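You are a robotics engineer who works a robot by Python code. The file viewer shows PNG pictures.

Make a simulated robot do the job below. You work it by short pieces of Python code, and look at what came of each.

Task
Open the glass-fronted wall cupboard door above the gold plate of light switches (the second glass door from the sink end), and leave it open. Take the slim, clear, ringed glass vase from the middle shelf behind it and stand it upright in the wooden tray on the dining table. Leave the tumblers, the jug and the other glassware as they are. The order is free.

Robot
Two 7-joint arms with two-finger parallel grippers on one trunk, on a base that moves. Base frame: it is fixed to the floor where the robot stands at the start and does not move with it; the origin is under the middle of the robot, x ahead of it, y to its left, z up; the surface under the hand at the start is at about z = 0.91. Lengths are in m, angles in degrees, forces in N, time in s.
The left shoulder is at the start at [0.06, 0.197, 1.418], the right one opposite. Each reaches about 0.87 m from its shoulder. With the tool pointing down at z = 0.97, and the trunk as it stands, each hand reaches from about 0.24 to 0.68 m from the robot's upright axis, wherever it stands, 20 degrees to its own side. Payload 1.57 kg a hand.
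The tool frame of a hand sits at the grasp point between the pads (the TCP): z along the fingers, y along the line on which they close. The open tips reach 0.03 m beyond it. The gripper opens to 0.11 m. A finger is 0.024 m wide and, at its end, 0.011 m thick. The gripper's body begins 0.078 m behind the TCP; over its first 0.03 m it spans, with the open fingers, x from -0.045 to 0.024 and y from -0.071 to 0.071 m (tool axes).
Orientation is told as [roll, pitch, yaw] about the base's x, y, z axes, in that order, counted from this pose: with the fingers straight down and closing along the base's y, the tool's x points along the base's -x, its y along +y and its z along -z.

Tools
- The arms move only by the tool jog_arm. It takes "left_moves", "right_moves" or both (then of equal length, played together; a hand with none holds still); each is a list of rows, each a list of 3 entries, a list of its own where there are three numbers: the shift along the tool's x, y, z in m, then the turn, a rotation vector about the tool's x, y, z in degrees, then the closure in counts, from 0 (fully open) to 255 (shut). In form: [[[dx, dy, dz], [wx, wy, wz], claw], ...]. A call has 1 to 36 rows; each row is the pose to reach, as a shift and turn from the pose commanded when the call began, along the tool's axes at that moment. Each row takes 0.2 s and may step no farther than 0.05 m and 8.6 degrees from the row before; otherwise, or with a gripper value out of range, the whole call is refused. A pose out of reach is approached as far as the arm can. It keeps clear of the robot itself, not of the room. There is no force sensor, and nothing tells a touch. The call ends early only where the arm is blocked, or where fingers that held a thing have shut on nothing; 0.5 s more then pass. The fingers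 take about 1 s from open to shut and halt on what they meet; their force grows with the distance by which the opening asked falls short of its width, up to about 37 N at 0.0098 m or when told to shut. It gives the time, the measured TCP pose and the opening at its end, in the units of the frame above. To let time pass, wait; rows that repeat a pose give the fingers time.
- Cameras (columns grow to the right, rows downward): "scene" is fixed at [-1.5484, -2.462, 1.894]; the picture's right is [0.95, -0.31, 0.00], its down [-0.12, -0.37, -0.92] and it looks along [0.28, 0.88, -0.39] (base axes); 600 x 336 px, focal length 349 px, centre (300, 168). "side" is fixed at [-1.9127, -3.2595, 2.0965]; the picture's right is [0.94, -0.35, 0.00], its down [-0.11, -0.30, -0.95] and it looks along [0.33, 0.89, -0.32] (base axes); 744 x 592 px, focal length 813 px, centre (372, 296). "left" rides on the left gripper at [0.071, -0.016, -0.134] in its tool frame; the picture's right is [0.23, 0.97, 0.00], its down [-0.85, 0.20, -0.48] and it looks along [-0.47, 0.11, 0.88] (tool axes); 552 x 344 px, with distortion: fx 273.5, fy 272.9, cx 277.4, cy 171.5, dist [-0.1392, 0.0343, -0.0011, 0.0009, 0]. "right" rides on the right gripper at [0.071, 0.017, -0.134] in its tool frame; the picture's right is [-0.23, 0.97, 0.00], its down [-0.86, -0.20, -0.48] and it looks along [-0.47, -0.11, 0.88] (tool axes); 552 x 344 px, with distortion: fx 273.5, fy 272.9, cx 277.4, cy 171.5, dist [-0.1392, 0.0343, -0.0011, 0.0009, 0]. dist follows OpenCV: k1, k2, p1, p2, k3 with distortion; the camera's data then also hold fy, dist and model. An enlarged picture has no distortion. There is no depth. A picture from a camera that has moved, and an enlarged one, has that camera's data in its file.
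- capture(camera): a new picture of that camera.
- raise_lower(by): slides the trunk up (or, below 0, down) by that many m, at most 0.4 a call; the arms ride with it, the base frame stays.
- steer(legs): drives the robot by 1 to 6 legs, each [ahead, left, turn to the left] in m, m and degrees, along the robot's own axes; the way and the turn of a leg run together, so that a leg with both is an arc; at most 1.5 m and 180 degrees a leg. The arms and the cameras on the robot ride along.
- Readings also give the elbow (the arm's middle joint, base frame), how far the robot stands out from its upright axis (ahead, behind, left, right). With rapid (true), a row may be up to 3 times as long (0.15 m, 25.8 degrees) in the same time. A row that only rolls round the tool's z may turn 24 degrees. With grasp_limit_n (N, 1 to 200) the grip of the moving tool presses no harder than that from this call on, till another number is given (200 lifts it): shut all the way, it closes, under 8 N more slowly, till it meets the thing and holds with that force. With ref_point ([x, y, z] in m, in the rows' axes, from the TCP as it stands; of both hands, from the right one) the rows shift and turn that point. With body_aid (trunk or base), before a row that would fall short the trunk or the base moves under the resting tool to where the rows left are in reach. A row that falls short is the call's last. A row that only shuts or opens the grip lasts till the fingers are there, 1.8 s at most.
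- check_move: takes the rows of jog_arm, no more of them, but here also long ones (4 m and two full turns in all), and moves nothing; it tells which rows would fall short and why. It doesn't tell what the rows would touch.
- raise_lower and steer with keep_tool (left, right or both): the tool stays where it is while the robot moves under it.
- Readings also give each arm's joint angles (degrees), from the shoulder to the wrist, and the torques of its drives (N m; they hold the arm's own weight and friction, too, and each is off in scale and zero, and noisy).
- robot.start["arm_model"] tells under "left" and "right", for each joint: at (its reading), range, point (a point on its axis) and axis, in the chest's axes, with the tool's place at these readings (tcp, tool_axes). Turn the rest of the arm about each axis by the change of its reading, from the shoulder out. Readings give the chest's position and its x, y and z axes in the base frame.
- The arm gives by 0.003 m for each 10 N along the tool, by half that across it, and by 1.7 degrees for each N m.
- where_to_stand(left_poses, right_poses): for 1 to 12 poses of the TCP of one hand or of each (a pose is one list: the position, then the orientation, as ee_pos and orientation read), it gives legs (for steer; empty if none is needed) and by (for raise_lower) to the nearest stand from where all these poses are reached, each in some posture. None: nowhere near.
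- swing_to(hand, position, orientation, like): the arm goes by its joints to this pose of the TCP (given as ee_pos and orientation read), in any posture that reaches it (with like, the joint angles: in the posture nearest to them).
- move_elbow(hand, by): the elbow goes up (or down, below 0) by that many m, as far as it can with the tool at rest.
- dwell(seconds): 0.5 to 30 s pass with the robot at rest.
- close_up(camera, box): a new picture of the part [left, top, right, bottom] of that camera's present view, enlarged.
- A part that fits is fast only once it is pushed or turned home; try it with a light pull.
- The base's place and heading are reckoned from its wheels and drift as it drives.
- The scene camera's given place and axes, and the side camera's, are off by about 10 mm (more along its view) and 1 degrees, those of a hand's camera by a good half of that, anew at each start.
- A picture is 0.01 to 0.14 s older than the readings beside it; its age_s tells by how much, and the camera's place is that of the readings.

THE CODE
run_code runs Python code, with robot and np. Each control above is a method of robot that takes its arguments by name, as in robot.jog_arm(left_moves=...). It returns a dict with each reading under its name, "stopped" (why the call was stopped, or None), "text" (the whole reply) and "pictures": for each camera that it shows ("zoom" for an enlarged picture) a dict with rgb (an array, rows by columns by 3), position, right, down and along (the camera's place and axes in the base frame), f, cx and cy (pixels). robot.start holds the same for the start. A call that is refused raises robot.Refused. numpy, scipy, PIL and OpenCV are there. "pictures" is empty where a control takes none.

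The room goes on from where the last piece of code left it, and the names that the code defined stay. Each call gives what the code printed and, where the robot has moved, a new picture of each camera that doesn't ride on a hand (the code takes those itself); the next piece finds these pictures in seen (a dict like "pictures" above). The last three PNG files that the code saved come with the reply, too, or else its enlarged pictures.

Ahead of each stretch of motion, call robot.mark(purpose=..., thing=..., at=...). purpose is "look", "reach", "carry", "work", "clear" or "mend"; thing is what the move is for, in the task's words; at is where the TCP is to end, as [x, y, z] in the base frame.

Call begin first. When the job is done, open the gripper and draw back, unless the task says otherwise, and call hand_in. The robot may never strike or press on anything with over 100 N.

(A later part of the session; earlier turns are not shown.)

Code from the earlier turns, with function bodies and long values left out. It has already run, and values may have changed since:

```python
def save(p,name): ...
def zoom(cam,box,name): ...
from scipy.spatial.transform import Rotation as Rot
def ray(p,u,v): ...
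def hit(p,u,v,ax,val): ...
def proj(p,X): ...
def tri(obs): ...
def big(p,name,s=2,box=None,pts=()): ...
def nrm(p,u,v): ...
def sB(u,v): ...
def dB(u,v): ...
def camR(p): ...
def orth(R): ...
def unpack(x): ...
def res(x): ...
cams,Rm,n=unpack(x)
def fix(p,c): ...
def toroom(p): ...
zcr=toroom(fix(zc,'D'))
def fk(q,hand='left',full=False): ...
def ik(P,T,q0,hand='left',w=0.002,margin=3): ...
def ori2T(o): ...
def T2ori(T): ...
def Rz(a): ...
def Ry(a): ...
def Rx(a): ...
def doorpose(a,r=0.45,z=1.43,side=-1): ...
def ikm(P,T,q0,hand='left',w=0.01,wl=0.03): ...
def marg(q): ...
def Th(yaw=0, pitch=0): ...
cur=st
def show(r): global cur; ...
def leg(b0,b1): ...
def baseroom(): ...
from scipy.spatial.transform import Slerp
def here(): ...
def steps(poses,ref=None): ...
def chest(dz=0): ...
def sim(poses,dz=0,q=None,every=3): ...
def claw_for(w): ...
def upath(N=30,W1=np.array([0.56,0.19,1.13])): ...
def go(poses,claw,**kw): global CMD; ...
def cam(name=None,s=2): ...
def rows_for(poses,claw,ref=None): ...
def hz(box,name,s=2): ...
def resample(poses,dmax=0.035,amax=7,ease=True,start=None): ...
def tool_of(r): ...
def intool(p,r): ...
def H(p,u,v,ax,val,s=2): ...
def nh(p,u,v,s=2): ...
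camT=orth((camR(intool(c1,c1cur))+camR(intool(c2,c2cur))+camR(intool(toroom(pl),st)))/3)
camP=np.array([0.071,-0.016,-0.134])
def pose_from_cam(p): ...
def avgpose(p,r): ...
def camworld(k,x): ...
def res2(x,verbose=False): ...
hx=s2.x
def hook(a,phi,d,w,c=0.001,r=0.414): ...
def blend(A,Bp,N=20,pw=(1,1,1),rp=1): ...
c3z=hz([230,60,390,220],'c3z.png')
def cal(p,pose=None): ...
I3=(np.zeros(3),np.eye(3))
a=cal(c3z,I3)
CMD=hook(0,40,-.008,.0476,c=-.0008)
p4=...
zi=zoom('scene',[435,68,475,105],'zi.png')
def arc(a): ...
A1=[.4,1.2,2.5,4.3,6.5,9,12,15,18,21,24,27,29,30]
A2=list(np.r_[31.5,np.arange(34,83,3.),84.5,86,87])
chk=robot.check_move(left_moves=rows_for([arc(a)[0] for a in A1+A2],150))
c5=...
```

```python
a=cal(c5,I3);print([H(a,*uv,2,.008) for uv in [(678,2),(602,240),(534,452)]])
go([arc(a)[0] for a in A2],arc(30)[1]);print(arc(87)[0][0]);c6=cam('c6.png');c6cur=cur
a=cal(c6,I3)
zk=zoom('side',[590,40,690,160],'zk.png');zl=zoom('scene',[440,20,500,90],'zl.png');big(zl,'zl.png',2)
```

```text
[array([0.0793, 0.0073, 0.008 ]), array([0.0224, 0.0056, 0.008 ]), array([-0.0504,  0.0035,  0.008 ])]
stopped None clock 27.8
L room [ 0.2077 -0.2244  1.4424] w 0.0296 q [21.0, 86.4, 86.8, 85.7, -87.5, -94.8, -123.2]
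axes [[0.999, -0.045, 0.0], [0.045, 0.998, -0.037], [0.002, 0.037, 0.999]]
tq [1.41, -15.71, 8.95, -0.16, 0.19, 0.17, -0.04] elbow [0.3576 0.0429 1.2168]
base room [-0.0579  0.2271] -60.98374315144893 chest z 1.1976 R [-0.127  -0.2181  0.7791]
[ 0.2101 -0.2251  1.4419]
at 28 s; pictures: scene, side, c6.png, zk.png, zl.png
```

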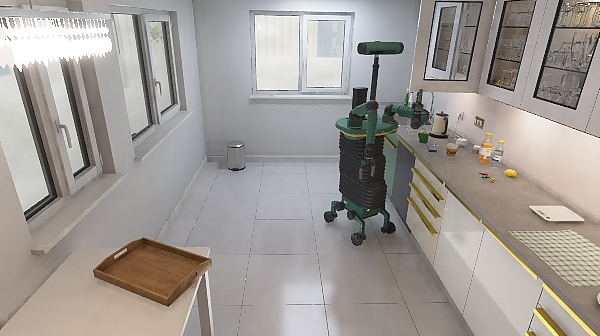

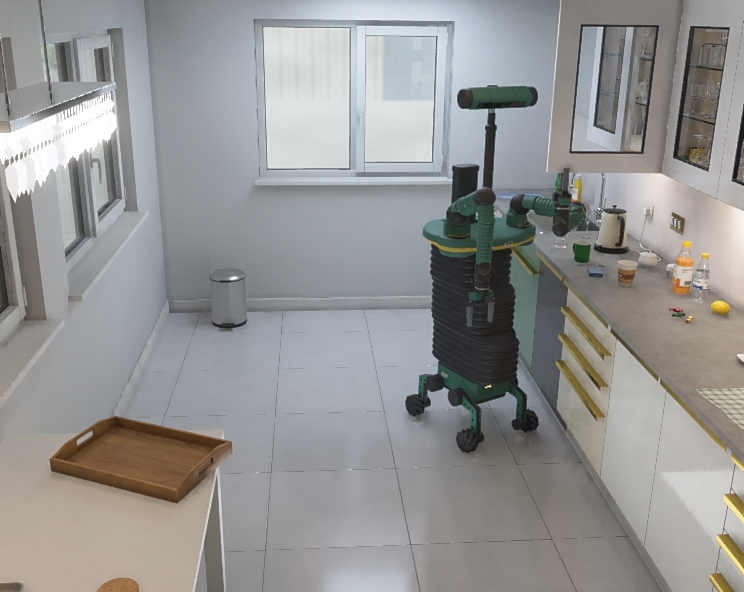

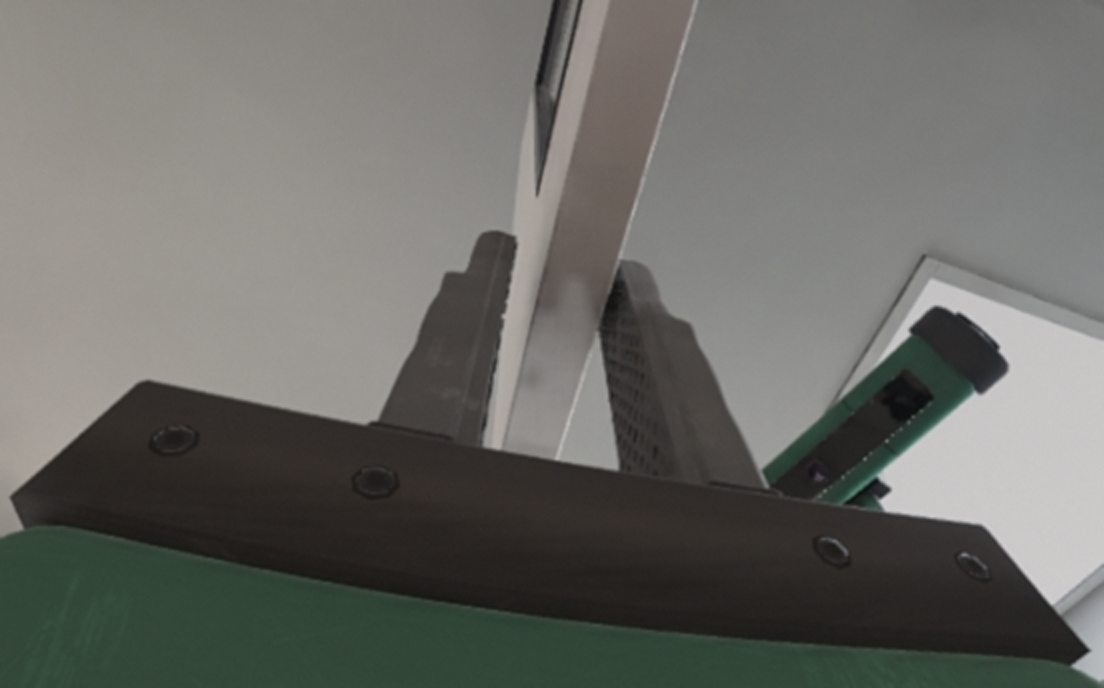

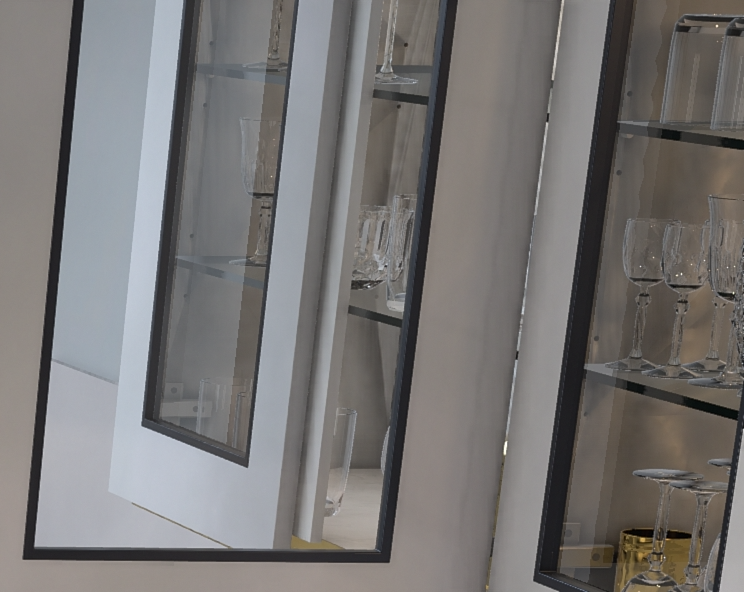

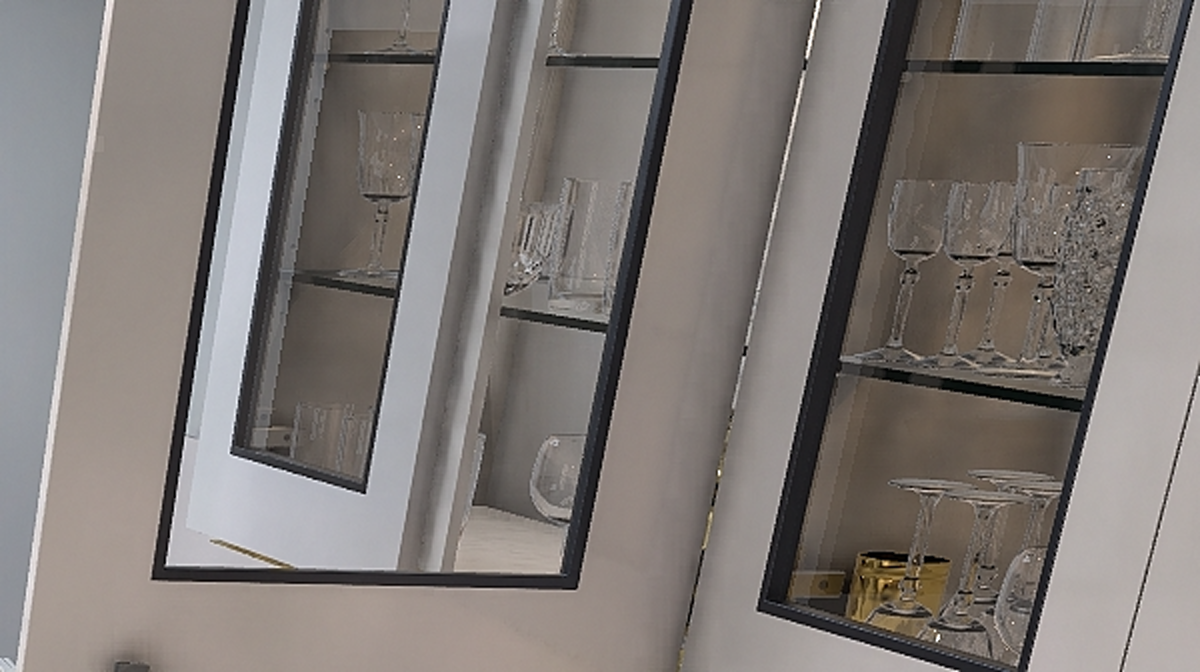

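```python
from scipy.interpolate import PchipInterpolator as Pch
SPH=[([0,.06,.02],.018),([0,-.06,.02],.018),([0,.06,-.03],.02),([0,-.06,-.03],.02),([-.01,.05,-.1],.045),([-.01,-.05,-.1],.045),([.071,-.016,-.145],.03),([0,0,-.17],.045),([0,0,-.243],.05)]
def boxd(X,lo,hi): return np.linalg.norm(np.maximum(0,np.maximum(np.array(lo)-X,X-np.array(hi))))
def clear(P,T):
    return round(min(boxd(P+T@c,[.12,-.25,1.447],[.63,-.205,2.16])-r_ for c,r_ in SPH),3),round(min(boxd(P+T@c,[.615,-2,1.43],[.95,.77,2.16])-r_ for c,r_ in SPH),3)
Ps,Ts=CMD;Ws=Ps-.243*Ts[:,2];Te=Th(-5,0)
rv=Rot.from_matrix(Te@Ts.T).as_rotvec()
if (Rot.from_rotvec(rv/2).as_matrix()@Ts)[1,2]>0: rv=rv*(1-2*np.pi/np.linalg.norm(rv))
Wp=Pch([0,.2,.45,.7,1],[Ws+[0,0,-.05],[.25,-.10,1.14],[.30,.03,1.20],[.29,.04,1.34],[.25,.01,1.49]])
way=[(Ps+[0,0,-d],Ts) for d in (.02,.05)]
for s in np.linspace(0,1,41)[1:]:
    T=Rot.from_rotvec(rv*s).as_matrix()@Ts;way.append((Wp(s)+.243*T[:,2],T))
p5=resample(way,dmax=.04,amax=7.5);print(len(p5),steps(p5));print([clear(*p) for p in p5])
sim(p5,every=2);print(robot.check_move(left_moves=rows_for(p5,0))['text'])
```

```text
27 (np.float64(0.03168015606225167), np.float64(7.264457878234167))
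[(np.float64(0.016), np.float64(0.338)), (np.float64(0.03), np.float64(0.35)), (np.float64(0.035), np.float64(0.345)), (np.float64(0.042), np.float64(0.339)), (np.float64(0.046), np.float64(0.332)), (np.float64(0.048), np.float64(0.325)), (np.float64(0.051), np.float64(0.31)), (np.float64(0.054), np.float64(0.29)), (np.float64(0.059), np.float64(0.268)), (np.float64(0.062), np.float64(0.246)), (np.float64(0.065), np.float64(0.224)), (np.float64(0.064), np.float64(0.205)), (np.float64(0.059), np.float64(0.19)), (np.float64(0.052), np.float64(0.176)), (np.float64(0.044), np.float64(0.161)), (np.float64(0.037), np.float64(0.144)), (np.float64(0.031), np.float64(0.127)), (np.float64(0.029), np.float64(0.11)), (np.float64(0.031), np.float64(0.095)), (np.float64(0.036), np.float64(0.082)), (np.float64(0.043), np.float64(0.071)), (np.float64(0.053), np.float64(0.063)), (np.float64(0.065), np.float64(0.059)), (np.float64(0.077), np.float64(0.061)), (np.float64(0.091), np.float64(0.067)), (np.float64(0.105), np.float64(0.075)), (np.float64(0.108), np.float64(0.08))]
1 [  22.   93.   85.   85.  -93.  -96. -124.] 0.0 tcp [ 0.21 -0.22  1.39] wr [ 0.21 -0.23  1.15] el [0.36 0.04 1.18]
3 [  32.   92.   82.  101.  -87.  -90. -139.] 0.0 tcp [ 0.23 -0.21  1.38] wr [ 0.23 -0.17  1.14] el [0.4  0.09 1.18]
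5 [  41.   91.   80.  112.  -80.  -86. -152.] 0.0 tcp [ 0.25 -0.2   1.37] wr [ 0.24 -0.12  1.14] el [0.42 0.13 1.19]
7 [  50.   84.   77.  122.  -68.  -87. -161.] 0.0 tcp [ 0.29 -0.18  1.36] wr [ 0.26 -0.07  1.14] el [0.44 0.17 1.22]
9 [  58.   69.   72.  132.  -52.  -93. -163.] 0.0 tcp [ 0.33 -0.16  1.35] wr [ 0.28 -0.01  1.16] el [0.44 0.22 1.3 ]
11 [  64.   53.   69.  138.  -36.  -96. -160.] 0.0 tcp [ 0.37 -0.14  1.35] wr [0.3  0.02 1.19] el [0.4  0.25 1.38]
13 [  65.   38.   68.  139.  -18.  -92. -157.] 0.0 tcp [ 0.4  -0.14  1.35] wr [0.3  0.03 1.22] el [0.35 0.25 1.44]
15 [  70.   21.   71.  139.   -0.  -81. -154.] 0.0 tcp [ 0.43 -0.14  1.36] wr [0.3  0.04 1.26] el [0.27 0.25 1.49]
17 [  75.   -3.   70.  136.   13.  -62. -147.] 0.0 tcp [ 0.46 -0.12  1.38] wr [0.29 0.04 1.31] el [0.15 0.24 1.51]
19 [  68.  -14.   58.  133.   23.  -45. -156.] 0.0 tcp [ 0.48 -0.1   1.4 ] wr [0.29 0.04 1.36] el [0.09 0.23 1.5 ]
21 [  63.  -17.   50.  130.   31.  -36. -171.] 0.158 tcp [ 0.49 -0.08  1.42] wr [0.29 0.05 1.39] el [0.08 0.24 1.5 ]
22 [  63.  -17.   46.  129.   26.  -35. -171.] 0.372 tcp [ 0.5  -0.06  1.44] wr [0.31 0.06 1.4 ] el [0.08 0.24 1.5 ]
23 [  62.  -17.   42.  128.   20.  -33. -171.] 0.591 tcp [ 0.5  -0.05  1.45] wr [0.32 0.07 1.4 ] el [0.08 0.24 1.5 ]
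24 [  61.  -17.   36.  126.   14.  -29. -171.] 0.815 tcp [ 0.5  -0.03  1.46] wr [0.33 0.09 1.42] el [0.08 0.25 1.5 ]
25 [  58.  -17.   29.  117.    5.  -13. -171.] 1.035 tcp [ 0.49 -0.02  1.48] wr [0.35 0.1  1.47] el [0.08 0.26 1.5 ]
26 [ 43. -17.  39. 112. -87.  50. -78.] 0.001 tcp [ 0.49 -0.01  1.49] wr [0.25 0.01 1.49] el [0.08 0.27 1.5 ]
left hand would fall short: row 20, 21, 22, 23, 24, 25, 26, 27 (row 20: joint 1, 7 at its end (1 is at the shoulder); short by 0.011 m and 5.0 degrees; another posture of the arm reaches the last pose; with body_aid the robot looks for a place from which the rows are in reach)
at 28 s; pictures: scene, side
```

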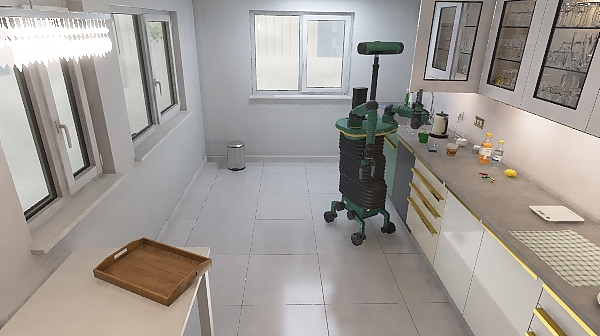

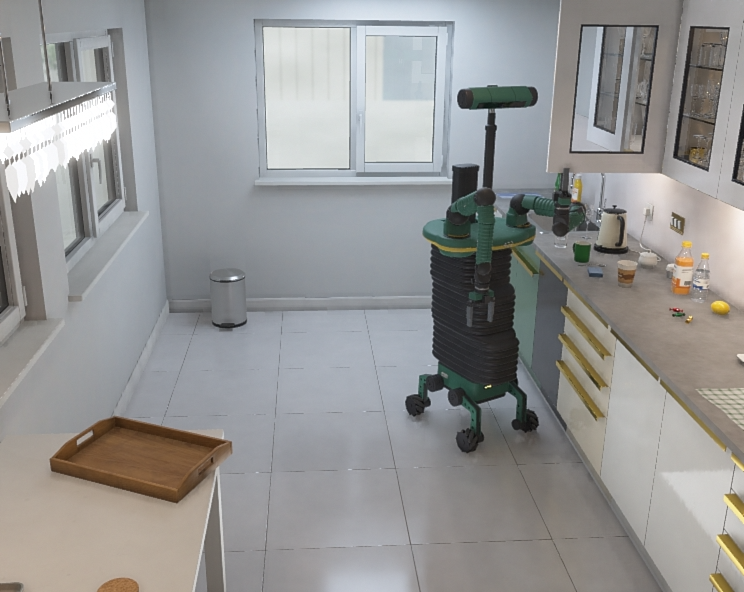

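```python
Wp=Pch([0,.2,.45,.7,1],[Ws+[0,0,-.05],[.22,-.14,1.16],[.235,-.04,1.23],[.25,.0,1.35],[.26,.0,1.48]])
Te=Th(-5,0)
for sg in (1,-1):
    Tf=lambda s:Rz(-5*s)@Ry(90*s)@Rz(sg*180*s)@Rot.from_rotvec(Rot.from_matrix(Ts).as_rotvec()*(1-s)).as_matrix()
    way=[(Ps+[0,0,-d],Ts) for d in (.02,.05)]+[(Wp(s)+.243*Tf(s)[:,2],Tf(s)) for s in np.linspace(0,1,41)[1:]]
    p5=resample(way,dmax=.03,amax=8);print(sg,len(p5),steps(p5),np.abs(p5[-1][1]-Te).max());print(np.array([clear(*p) for p in p5]).T)
    sim(p5,every=3);t=robot.check_move(left_moves=rows_for(p5,0))['text'];print(t)
    if 'would fall' not in t: best=p5
```

```text
1 28 (np.float64(0.029774556677188313), np.float64(7.938705684663526)) 2.8384412875670506e-16
[[0.016 0.026 0.02  0.016 0.018 0.021 0.028 0.042 0.059 0.077 0.096 0.114
  0.13  0.132 0.129 0.127 0.125 0.122 0.119 0.115 0.11  0.106 0.102 0.1
  0.098 0.097 0.097 0.098]
 [0.336 0.349 0.346 0.341 0.32  0.296 0.274 0.252 0.231 0.211 0.193 0.176
  0.16  0.147 0.134 0.122 0.111 0.102 0.094 0.089 0.084 0.08  0.077 0.075
  0.073 0.071 0.07  0.07 ]]
2 [  23.   95.   87.   89.  -94.  -96. -130.] 0.0 tcp [ 0.22 -0.21  1.39] wr [ 0.21 -0.22  1.15] el [0.37 0.05 1.17]
5 [  33.  101.   92.  104.  -92.  -95. -156.] 0.0 tcp [ 0.27 -0.16  1.39] wr [ 0.22 -0.16  1.16] el [0.4  0.09 1.14]
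8 [  42.   84.   81.  115.  -72. -114. -171.] 0.179 tcp [ 0.32 -0.11  1.4 ] wr [ 0.24 -0.11  1.17] el [0.43 0.14 1.22]
9 [  48.   81.   81.  119.  -67. -114. -171.] 0.354 tcp [ 0.34 -0.09  1.4 ] wr [ 0.26 -0.09  1.18] el [0.44 0.17 1.24]
10 [  55.   76.   81.  125.  -59. -114. -171.] 0.499 tcp [ 0.35 -0.07  1.4 ] wr [ 0.28 -0.05  1.19] el [0.44 0.2  1.27]
11 [  62.   69.   82.  131.  -47. -114. -171.] 0.6 tcp [ 0.37 -0.06  1.41] wr [ 0.29 -0.02  1.21] el [0.44 0.24 1.31]
12 [  69.   60.   86.  137.  -32. -114. -171.] 0.646 tcp [ 0.38 -0.05  1.42] wr [0.28 0.01 1.23] el [0.42 0.27 1.35]
13 [  74.   51.   91.  140.  -14. -114. -171.] 0.632 tcp [ 0.4  -0.04  1.42] wr [0.27 0.03 1.26] el [0.39 0.29 1.4 ]
14 [ -26.   14.  -16.  132.   51. -114. -124.] 0.004 tcp [ 0.41 -0.03  1.43] wr [ 0.24 -0.03  1.25] el [0.16 0.16 1.49]
17 [ -29.    2.  -21.  133.   50.  -99. -153.] 0.0 tcp [ 0.45 -0.02  1.45] wr [ 0.25 -0.    1.31] el [0.16 0.22 1.51]
19 [  33.   -4.   39.  130.   54.  -86. -171.] 0.013 tcp [ 0.47 -0.01  1.46] wr [0.25 0.   1.35] el [0.14 0.25 1.51]
20 [  75.  -17.   72.  129.   60.  -69. -171.] 0.062 tcp [ 0.47 -0.02  1.47] wr [0.26 0.   1.36] el [0.07 0.22 1.5 ]
21 [  76.  -17.   70.  130.   55.  -67. -171.] 0.268 tcp [ 0.48 -0.02  1.47] wr [0.27 0.01 1.36] el [0.08 0.22 1.5 ]
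22 [  77.  -17.   67.  131.   49.  -63. -171.] 0.464 tcp [ 0.49 -0.02  1.47] wr [0.28 0.03 1.36] el [0.08 0.22 1.5 ]
23 [  76.  -17.   62.  132.   42.  -59. -171.] 0.646 tcp [ 0.49 -0.02  1.47] wr [0.3  0.04 1.36] el [0.08 0.22 1.5 ]
24 [  74.  -17.   56.  132.   33.  -53. -171.] 0.812 tcp [ 0.5  -0.02  1.48] wr [0.31 0.06 1.37] el [0.08 0.23 1.5 ]
25 [  70.  -17.   47.  130.   23.  -44. -171.] 0.954 tcp [ 0.5  -0.02  1.48] wr [0.33 0.08 1.39] el [0.08 0.23 1.5 ]
26 [  64.  -17.   36.  123.   10.  -25. -171.] 1.053 tcp [ 0.5  -0.02  1.48] wr [0.35 0.09 1.44] el [0.08 0.25 1.5 ]
27 [ 56. -17.  50. 112. -87.  48. -76.] 0.001 tcp [ 0.5  -0.02  1.48] wr [0.26 0.   1.48] el [0.07 0.25 1.5 ]
left hand would fall short: row 9, 10, 11, 12, 13, 14, 15, 16, 17, 18, 19, 20, 21, 22, 23, 24, 25, 26, 27, 28 (row 9: joint 6, 7 at its end (1 is at the shoulder); short by 0.016 m and 6.0 degrees; another posture of the arm reaches the last pose; with body_aid the robot looks for a place from which the rows are in reach)
-1 28 (np.float64(0.029837311170558767), np.float64(7.9555597500244914)) 4.448481513708025e-16
[[0.016 0.026 0.019 0.014 0.012 0.01  0.013 0.026 0.044 0.064 0.085 0.106
  0.124 0.133 0.125 0.118 0.114 0.114 0.118 0.124 0.128 0.121 0.116 0.109
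  0.104 0.101 0.099 0.098]
 [0.336 0.349 0.349 0.337 0.312 0.288 0.265 0.243 0.223 0.204 0.186 0.171
  0.156 0.144 0.133 0.122 0.113 0.104 0.098 0.093 0.09  0.087 0.085 0.084
  0.079 0.074 0.071 0.07 ]]
2 [  23.   95.   87.   88.  -93.  -97. -118.] 0.0 tcp [ 0.22 -0.21  1.39] wr [ 0.21 -0.22  1.15] el [0.37 0.05 1.17]
5 [  33.  102.   92.  103.  -91.  -95. -102.] 0.0 tcp [ 0.28 -0.16  1.39] wr [ 0.22 -0.16  1.16] el [0.39 0.09 1.14]
8 [ 41. 108.  97. 116. -86. -95. -85.] 0.0 tcp [ 0.33 -0.11  1.39] wr [ 0.22 -0.11  1.17] el [0.41 0.13 1.11]
11 [ 46. 112. 104. 127. -77. -93. -69.] 0.0 tcp [ 0.37 -0.06  1.4 ] wr [ 0.23 -0.06  1.21] el [0.42 0.16 1.09]
14 [ 46. 115. 115. 132. -65. -93. -55.] 0.0 tcp [ 0.41 -0.04  1.42] wr [ 0.24 -0.03  1.25] el [0.41 0.16 1.08]
17 [ 41. 114. 129. 133. -53. -95. -42.] 0.0 tcp [ 0.45 -0.02  1.44] wr [ 0.25 -0.01  1.31] el [0.41 0.14 1.09]
20 [  36.  108.  139.  128.  -43. -103.  -26.] 0.0 tcp [ 0.47 -0.02  1.46] wr [ 0.25 -0.    1.37] el [0.41 0.12 1.13]
23 [  32.  101.  145.  121.  -36. -111.   -7.] 0.0 tcp [ 0.49 -0.02  1.47] wr [ 0.26 -0.    1.42] el [0.41 0.1  1.17]
24 [  32.   98.  146.  119.  -33. -114.    1.] 0.011 tcp [ 0.5  -0.02  1.48] wr [ 0.26 -0.    1.44] el [0.41 0.1  1.18]
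25 [  33.   97.  146.  117.  -32. -114.    9.] 0.113 tcp [ 0.5  -0.02  1.48] wr [ 0.26 -0.    1.44] el [0.41 0.1  1.19]
26 [  33.   97.  146.  115.  -30. -114.   17.] 0.218 tcp [ 0.5  -0.02  1.48] wr [ 0.27 -0.01  1.45] el [0.41 0.1  1.19]
27 [  33.   96.  146.  114.  -30. -114.   21.] 0.271 tcp [ 0.5  -0.02  1.48] wr [ 0.27 -0.01  1.45] el [0.41 0.1  1.19]
left hand would fall short: row 26, 27, 28 (row 26: joint 3, 6 at its end (1 is at the shoulder); short by 0.002 m and 5.0 degrees; another posture of the arm reaches the last pose; with body_aid the robot looks for a place from which the rows are in reach)
at 28 s; pictures: scene, side
```

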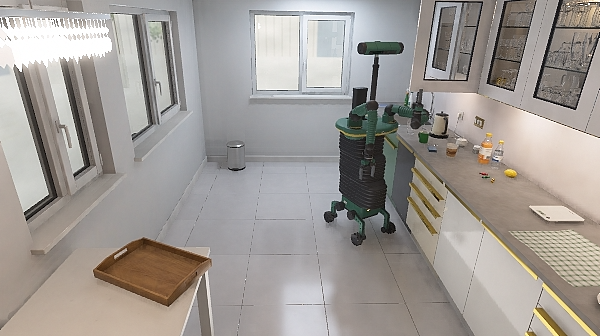

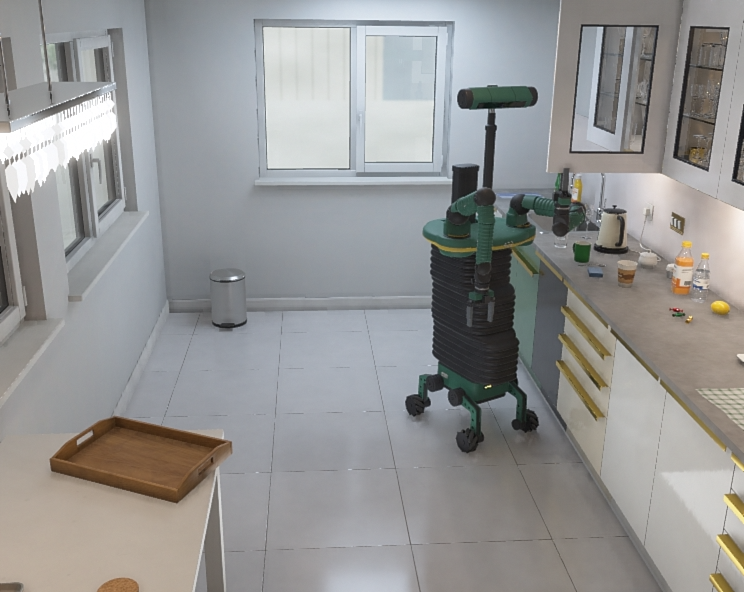

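```python
Wp=Pch([0,.2,.45,.7,1],[Ws+[0,0,-.055],[.225,-.13,1.14],[.25,-.02,1.22],[.265,.035,1.35],[.275,.06,1.48]])
Tf=lambda s:Rz(-18*s-25*np.sin(np.pi*s))@Ry(90*s)@Rz(-180*s+25*np.sin(np.pi*s)*(1-s))@Rot.from_rotvec(Rot.from_matrix(Ts).as_rotvec()*(1-s)).as_matrix()
way=[(Ps+[0,0.002,-d],Ts) for d in (.02,.05)]+[(Wp(s)+.243*Tf(s)[:,2],Tf(s)) for s in np.linspace(0,1,41)[1:]]
p5=resample(way,dmax=.03,amax=8);print(len(p5),steps(p5));cl=np.array([clear(*p) for p in p5]).T;print(cl)
sim(p5,every=3);t=robot.check_move(left_moves=rows_for(p5,0))['text'];print(t)
if 'would fall' not in t and cl[0,1:].min()>.02:
    robot.mark(purpose='clear',thing='glass-fronted wall cupboard door',at=(Rm@p5[-1][0]).tolist())
    go(p5,np.interp(np.arange(len(p5)),[0,8,22],[arc(30)[1],arc(30)[1],claw_for(.09)]));c7=cam('c7.png');c7cur=cur
```

```text
32 (np.float64(0.02902169987528492), np.float64(7.745045774610262))
[[0.015 0.024 0.026 0.023 0.025 0.027 0.028 0.031 0.035 0.038 0.042 0.048
  0.055 0.063 0.072 0.079 0.086 0.082 0.076 0.071 0.066 0.062 0.06  0.059
  0.061 0.064 0.07  0.077 0.085 0.094 0.104 0.109]
 [0.336 0.348 0.352 0.341 0.318 0.296 0.275 0.256 0.239 0.224 0.209 0.195
  0.184 0.174 0.165 0.159 0.154 0.15  0.146 0.142 0.139 0.136 0.133 0.125
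  0.111 0.097 0.084 0.074 0.065 0.059 0.055 0.053]]
2 [  23.   95.   86.   88.  -94.  -97. -119.] 0.0 tcp [ 0.22 -0.21  1.39] wr [ 0.21 -0.22  1.14] el [0.37 0.05 1.17]
5 [  33.  102.   90.  102.  -92.  -95. -102.] 0.0 tcp [ 0.27 -0.17  1.38] wr [ 0.22 -0.16  1.14] el [0.39 0.09 1.13]
8 [ 41. 106.  90. 114. -85. -93. -83.] 0.0 tcp [ 0.31 -0.14  1.37] wr [ 0.23 -0.12  1.14] el [0.41 0.13 1.11]
11 [ 49. 108.  94. 124. -75. -88. -66.] 0.0 tcp [ 0.35 -0.12  1.38] wr [ 0.24 -0.07  1.17] el [0.43 0.17 1.1 ]
14 [ 54. 111. 102. 132. -60. -82. -52.] 0.0 tcp [ 0.38 -0.11  1.4 ] wr [ 0.25 -0.03  1.21] el [0.43 0.2  1.09]
17 [ 54. 114. 113. 136. -44. -78. -41.] 0.0 tcp [ 0.4  -0.1   1.42] wr [ 0.25 -0.    1.25] el [0.43 0.2  1.09]
20 [ 49. 113. 128. 137. -27. -81. -31.] 0.0 tcp [ 0.43 -0.09  1.44] wr [0.26 0.02 1.31] el [0.43 0.18 1.1 ]
23 [ 49. 104. 135. 134. -12. -92. -12.] 0.0 tcp [ 0.45 -0.08  1.46] wr [0.27 0.04 1.36] el [0.44 0.18 1.15]
26 [  52.   94.  139.  129.    1. -103.   12.] 0.0 tcp [ 0.48 -0.06  1.47] wr [0.27 0.05 1.41] el [0.45 0.2  1.2 ]
29 [  60.   81.  139.  123.   18. -111.   42.] 0.0 tcp [ 0.5  -0.03  1.48] wr [0.27 0.06 1.46] el [0.45 0.24 1.27]
31 [  69.   70.  136.  119.   34. -110.   63.] 0.0 tcp [ 0.51 -0.02  1.48] wr [0.27 0.06 1.48] el [0.43 0.28 1.33]
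every row is in reach
stopped None clock 35.3
L room [ 0.5045 -0.0149  1.4806] w 0.0904 q [61.2, 76.7, 140.3, 119.6, 24.8, -115.5, 53.7]
axes [[0.001, 0.001, 1.0], [-0.309, -0.951, 0.002], [0.951, -0.309, -0.001]]
tq [0.64, -11.54, 5.81, -1.52, -0.95, 0.83, -0.05] elbow [0.4405 0.2459 1.297 ]
base room [-0.058   0.2272] -60.98374315144893 chest z 1.198 R [-0.1253 -0.2184  0.7796]
at 35 s; pictures: scene, side, c7.png
```

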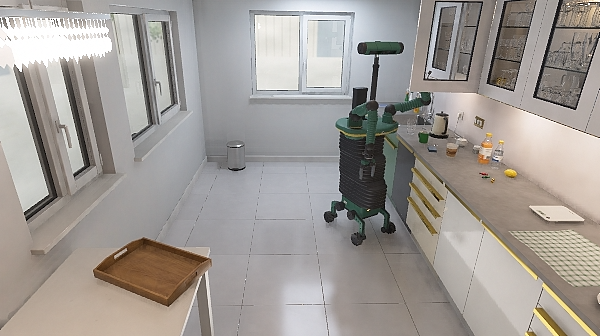

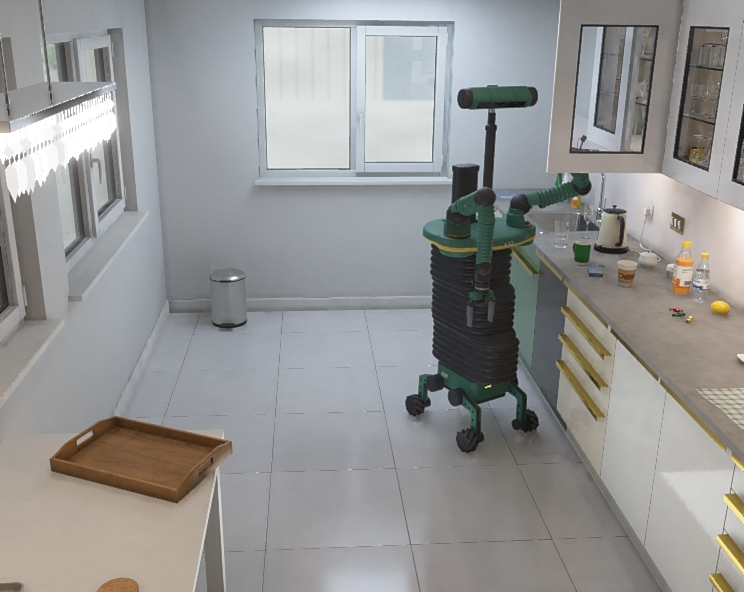

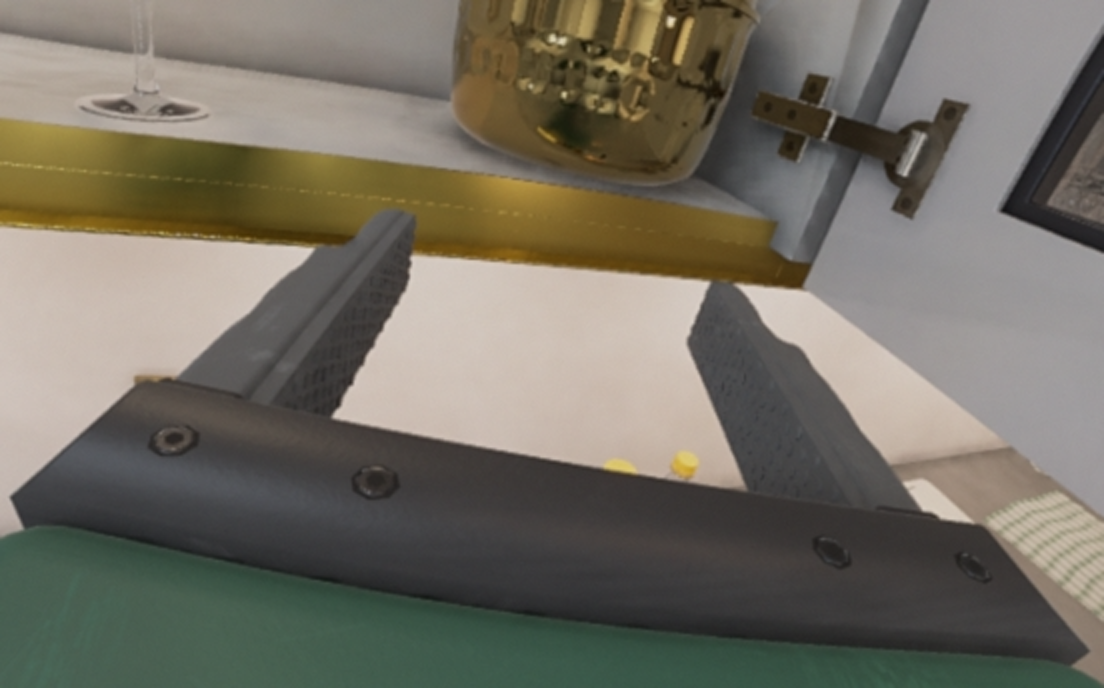

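```python
robot.mark(purpose='reach',thing='slim, clear, ringed glass vase',at=(Rm@(CMD[0]+[0,0,.29])).tolist())
r=robot.raise_lower(by=0.29);show(r);CMD=None
c8=cam('c8.png');c8cur=cur
c8a=hz([0,0,280,174],'c8a.png');c8b=hz([200,0,480,174],'c8b.png')
```

```text
stopped None clock 39.4
L room [ 0.5047 -0.014   1.7699] w 0.0904 q [61.6, 76.4, 140.3, 119.5, 25.3, -115.3, 54.0]
axes [[0.002, 0.002, 1.0], [-0.309, -0.951, 0.003], [0.951, -0.309, -0.002]]
tq [0.53, -11.53, 6.33, -1.58, -0.82, 0.79, -0.09] elbow [0.4404 0.2507 1.5859]
base room [-0.058   0.2272] -60.98374315144893 chest z 1.4861 R [-0.1245 -0.2187  1.0678]
at 39 s; pictures: scene, side, c8.png, c8a.png, c8b.png
```

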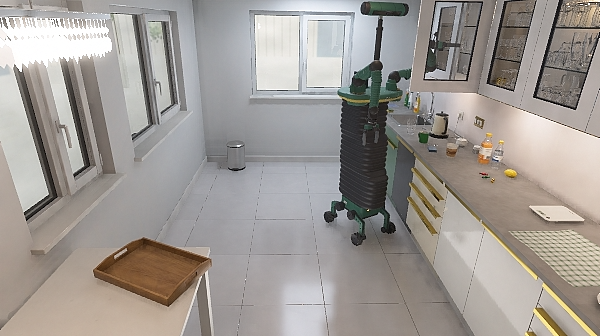

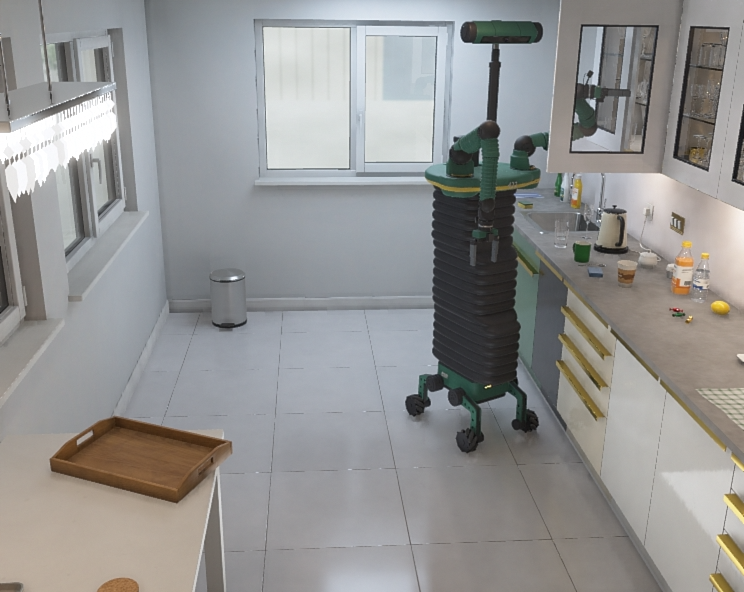

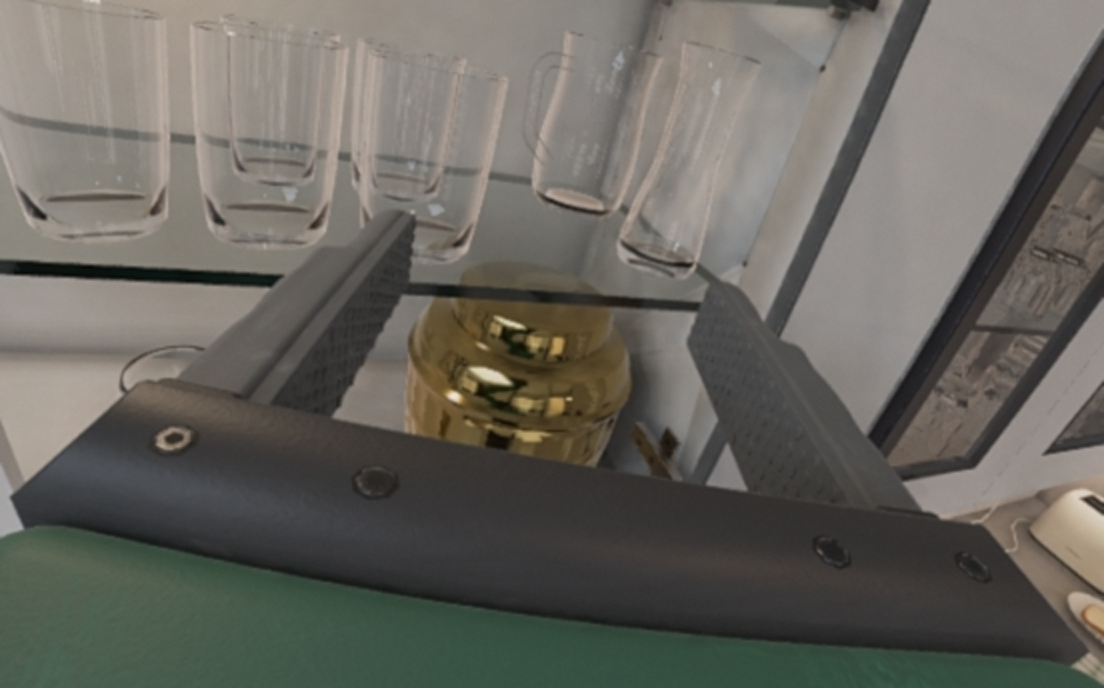

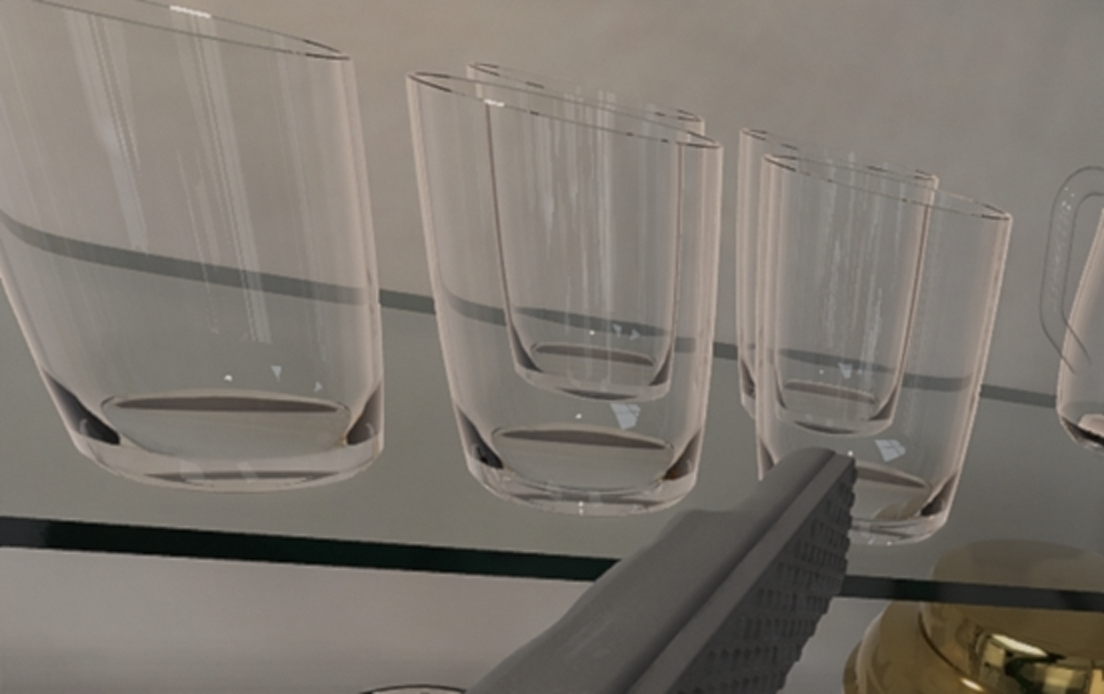

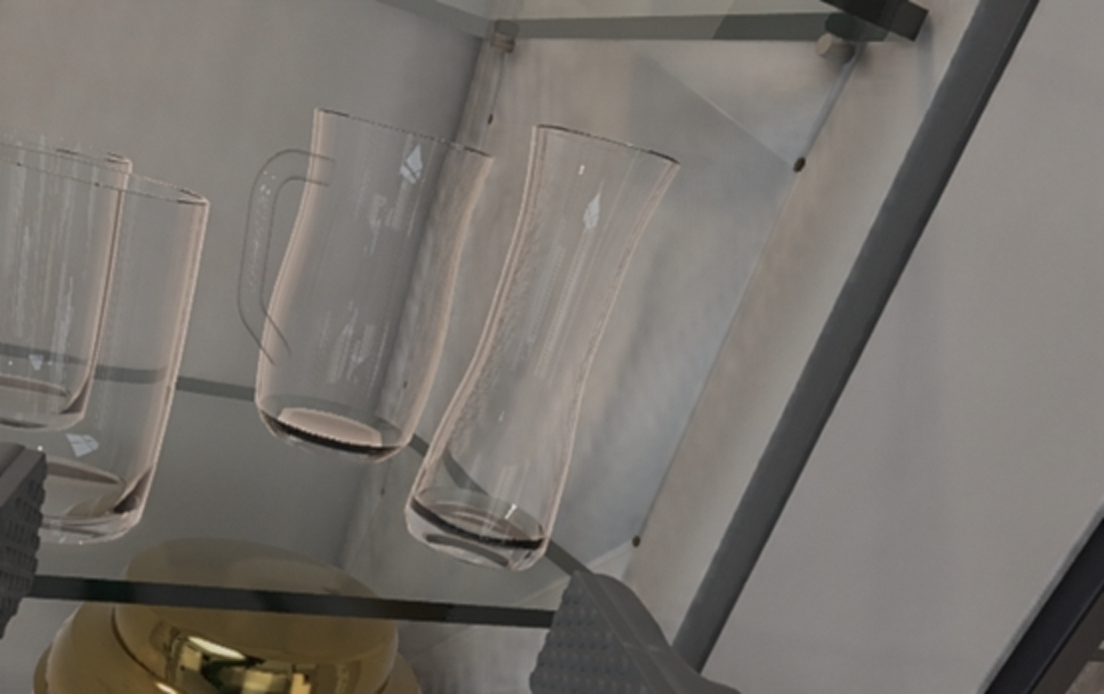

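```python
c8v=hz([290,12,400,145],'c8v.png',3)
b8=cal(c8b);a8=cal(c8a);print(b8['position'])
ZS=1.703
print('shelf edge',H(b8,40,576,2,ZS),H(b8,550,610,2,ZS),H(a8,5,516,2,ZS),'rear',H(b8,220,393,2,ZS-.008))
for U in (.66,.67,.68): print(U,hit(zcr,270,279,0,U),hit(zcr,418,320,0,U),hit(zcr,455,20,0,U))
print('vase base L,R,front',H(b8,405,515,2,ZS+.008),H(b8,546,550,2,ZS+.008),H(b8,470,566,2,ZS))
print('jug',H(b8,256,405,2,ZS+.01),H(b8,408,443,2,ZS+.01),'tumbler',H(b8,141,518,2,ZS+.005),H(a8,880,545,2,ZS))
print('side front edge',H(b8,975,5,0,.645),H(b8,675,640,0,.645),'door edge',H(b8,1036,5,0,.6236),H(b8,705,665,0,.6236))
print('upper shelf corner',H(b8,916,39,1,-.23))
```

```text
[0.3902 0.0418 1.8331]
shelf edge [0.66   0.0049 1.703 ] [ 0.6659 -0.1846  1.703 ] [0.656  0.1963 1.703 ] rear [ 0.9409 -0.1234  1.695 ]
0.66 [0.66   0.2068 1.7042] [ 0.66   -0.0574  1.7037] [ 0.66   -0.0562  1.9004]
0.67 [0.67   0.2315 1.7018] [ 0.67   -0.0344  1.7012] [ 0.67   -0.0331  1.8992]
0.68 [0.68   0.2562 1.6993] [ 0.68   -0.0114  1.6988] [ 0.68   -0.0101  1.898 ]
vase base L,R,front [ 0.7285 -0.1472  1.711 ] [ 0.7068 -0.2043  1.711 ] [ 0.7007 -0.1672  1.703 ]
jug [ 0.8568 -0.1179  1.713 ] [ 0.8296 -0.1929  1.713 ] tumbler [ 0.7021 -0.0326  1.708 ] [ 0.6861 -0.0074  1.703 ]
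side front edge [ 0.645  -0.2253  1.9072] [ 0.645  -0.2284  1.7047] door edge [ 0.6236 -0.2224  1.9061] [ 0.6236 -0.2245  1.7064]
upper shelf corner [ 0.6645 -0.23    1.9003]
at 39 s; pictures: c8v.png
```

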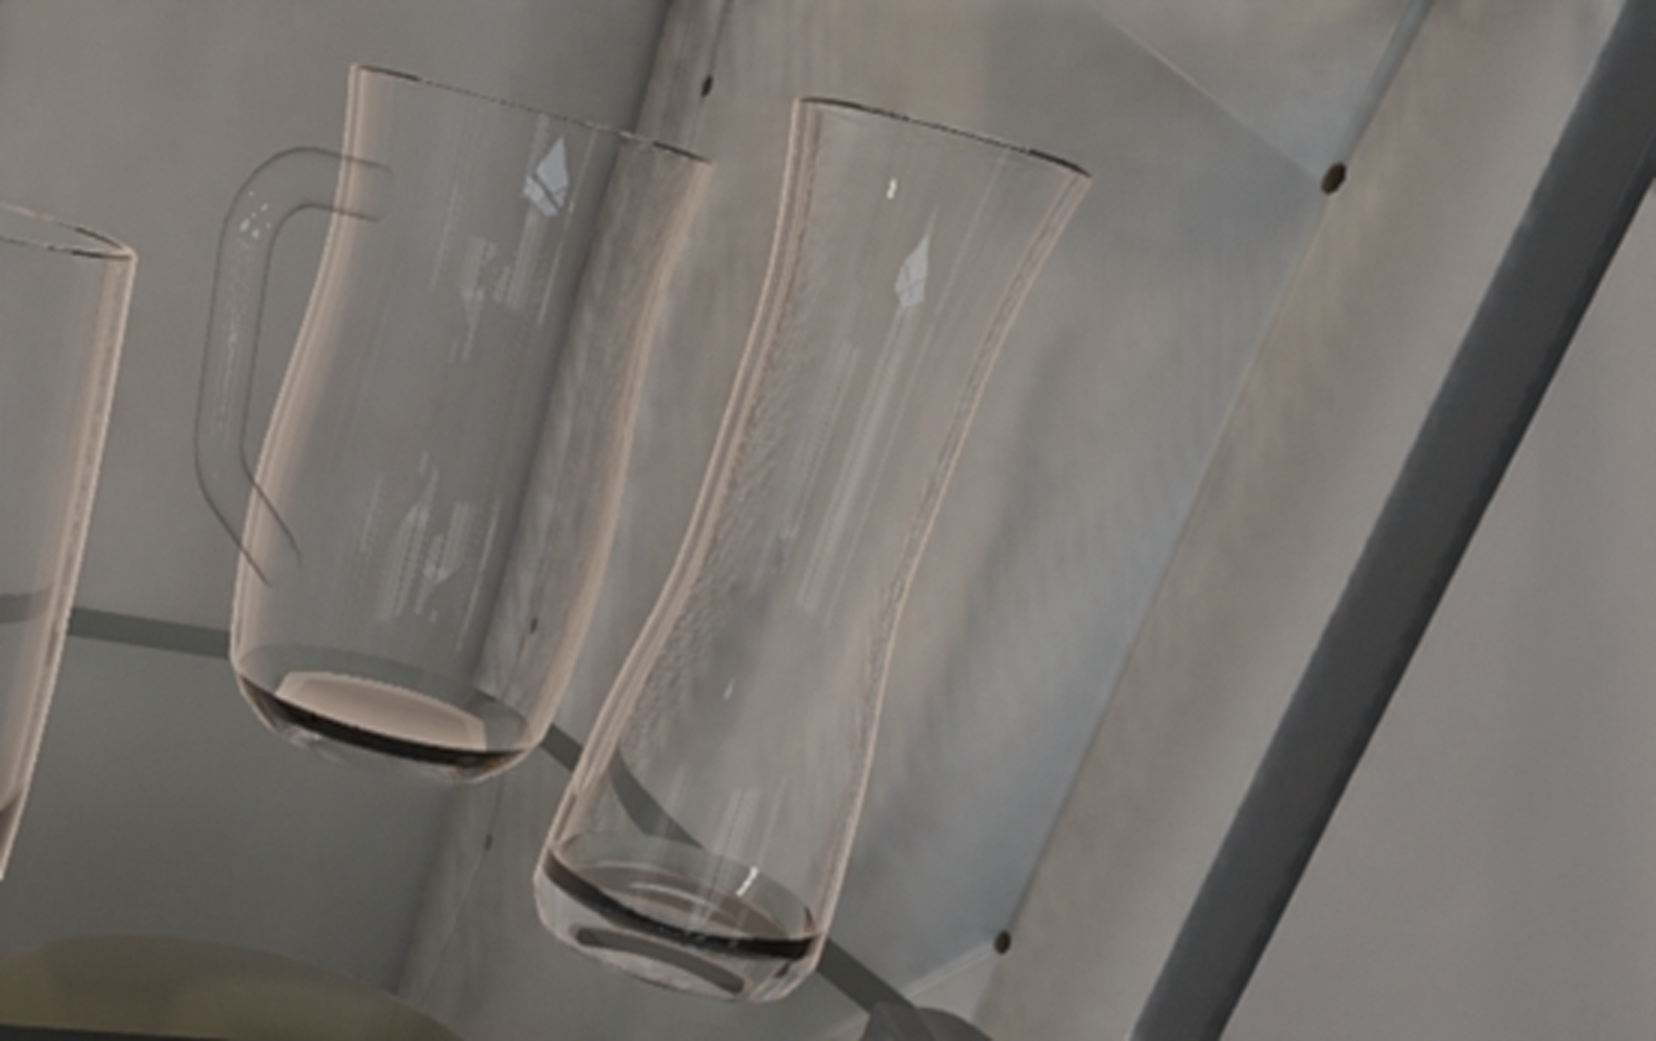

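```python
v8=cal(c8v)
Ls=[(794,98),(787,200),(765,300),(730,420),(700,510),(660,600),(612,690),(570,785),(535,880)]
Rs=[(1092,177),(1040,255),(995,340),(955,450),(920,560),(895,650),(875,740),(850,850),(822,955)]
def axis_az(p,Ls,Rs,s,V0):
    o=p['position']
    def prof(c,pts):
        out=[]
        for u,v in pts:
            _,d=ray(p,(u+.5)/s-.5,(v+.5)/s-.5);t=((c-o[:2])@d[:2])/(d[:2]@d[:2]);X=o+t*d;out.append((X[2],np.linalg.norm(X[:2]-c)))
        return np.array(out)[::-1]
    c=np.array(V0,float)
    for _ in range(5):
        l,r_=prof(c,Ls),prof(c,Rs);e=np.mean(l[:,1]-np.interp(l[:,0],r_[:,0],r_[:,1]))/2
        d=c-o[:2];d/=np.linalg.norm(d);c=c+e*np.array([-d[1],d[0]])
    return c,l,r_
c,l,r_=axis_az(v8,Ls,Rs,3,[.724,-.178]);print(c);print(np.c_[l,r_]);az8=(v8['position'][:2].copy(),c.copy())
print([np.linalg.norm(H(v8,*uv,2,ZS,3)[:2]-c) for uv in [(545,925),(590,960),(660,985),(750,1002),(800,985)]])
```

```text
[ 0.7238 -0.1784]
[[1.7095 0.0298 1.713  0.031 ]
 [1.7306 0.0287 1.7349 0.0286]
 [1.751  0.0263 1.7565 0.0254]
 [1.7698 0.0226 1.7734 0.0229]
 [1.7874 0.0206 1.7899 0.0213]
 [1.8038 0.0204 1.8093 0.0202]
 [1.8244 0.021  1.828  0.0199]
 [1.8404 0.0227 1.8424 0.022 ]
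 [1.8554 0.0269 1.8554 0.0255]]
[np.float64(0.025900867184158894), np.float64(0.02439671762438228), np.float64(0.022042263400391605), np.float64(0.02491136987045101), np.float64(0.030028685138007938)]
at 39 s; pictures: none, as the robot has not moved
```

```python
VC=np.array([.7238,-.1784,1.802]);Tg=Th(-22,0)
def gp(back,dz=0): return (VC-back*Tg[:,2]+[0,0,dz],Tg)
CMD=avgpose(c8,c8cur)
A_,B_,C_=CMD[0],gp(.17)[0],gp(.075)[0];sl=Slerp([0,1],Rot.from_matrix([CMD[1],Tg]))
way=[((1-s)**2*A_+2*s*(1-s)*B_+s*s*C_,sl(s).as_matrix()) for s in np.linspace(0,1,21)[1:]]
p6=resample(way,dmax=.022)
print(len(p6),[round(min((P+T@[0,.071,z])[1] for z in(-.078,-.11)),3) for P,T in p6])
sim(p6+[gp(.04),gp(.008)],every=4);t=robot.check_move(left_moves=rows_for(p6+[gp(.04),gp(0),gp(0,.015)],0))['text'];print(t)
if 'would fall' not in t:
    robot.mark(purpose='reach',thing='slim, clear, ringed glass vase',at=(Rm@gp(.008)[0]).tolist())
    go(p6,np.interp(np.arange(len(p6)),[0,5],[claw_for(.085),claw_for(.056)]));print(p6[-1][0]);c9=cam('c9.png');c9cur=cur;c9v=hz([190,0,400,230],'c9v.png',3)
```

```text
11 [np.float64(-0.065), np.float64(-0.081), np.float64(-0.097), np.float64(-0.112), np.float64(-0.127), np.float64(-0.14), np.float64(-0.153), np.float64(-0.164), np.float64(-0.174), np.float64(-0.183), np.float64(-0.187)]
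3 [ 67.  62. 126. 105.  37. -96.  68.] 0.0 tcp [ 0.55 -0.07  1.79] wr [0.32 0.01 1.79] el [0.41 0.27 1.65]
7 [ 59.  62. 119.  87.  33. -83.  63.] 0.0 tcp [ 0.61 -0.13  1.8 ] wr [ 0.38 -0.04  1.8 ] el [0.41 0.23 1.65]
11 [ 50.  64. 113.  65.  31. -68.  57.] 0.0 tcp [ 0.69 -0.16  1.8 ] wr [ 0.46 -0.07  1.8 ] el [0.41 0.19 1.64]
12 [ 45.  64. 112.  53.  30. -61.  53.] 0.0 tcp [ 0.72 -0.18  1.8 ] wr [ 0.49 -0.08  1.8 ] el [0.4  0.16 1.63]
every row is in reach
stopped None clock 42.0
L room [ 0.6546 -0.1516  1.8029] w 0.0561 q [52.6, 66.7, 119.9, 74.8, 27.3, -76.0, 55.8]
axes [[-0.002, -0.005, 1.0], [-0.366, -0.931, -0.005], [0.931, -0.366, 0.0]]
tq [1.25, -14.28, 7.33, 0.15, -1.06, 0.93, -0.1] elbow [0.416  0.1975 1.6261]
base room [-0.0579  0.2271] -60.98374315144893 chest z 1.4865 R [-0.1252 -0.2188  1.067 ]
[ 0.6543 -0.1503  1.802 ]
at 42 s; pictures: scene, side, c9.png, c9v.png
```

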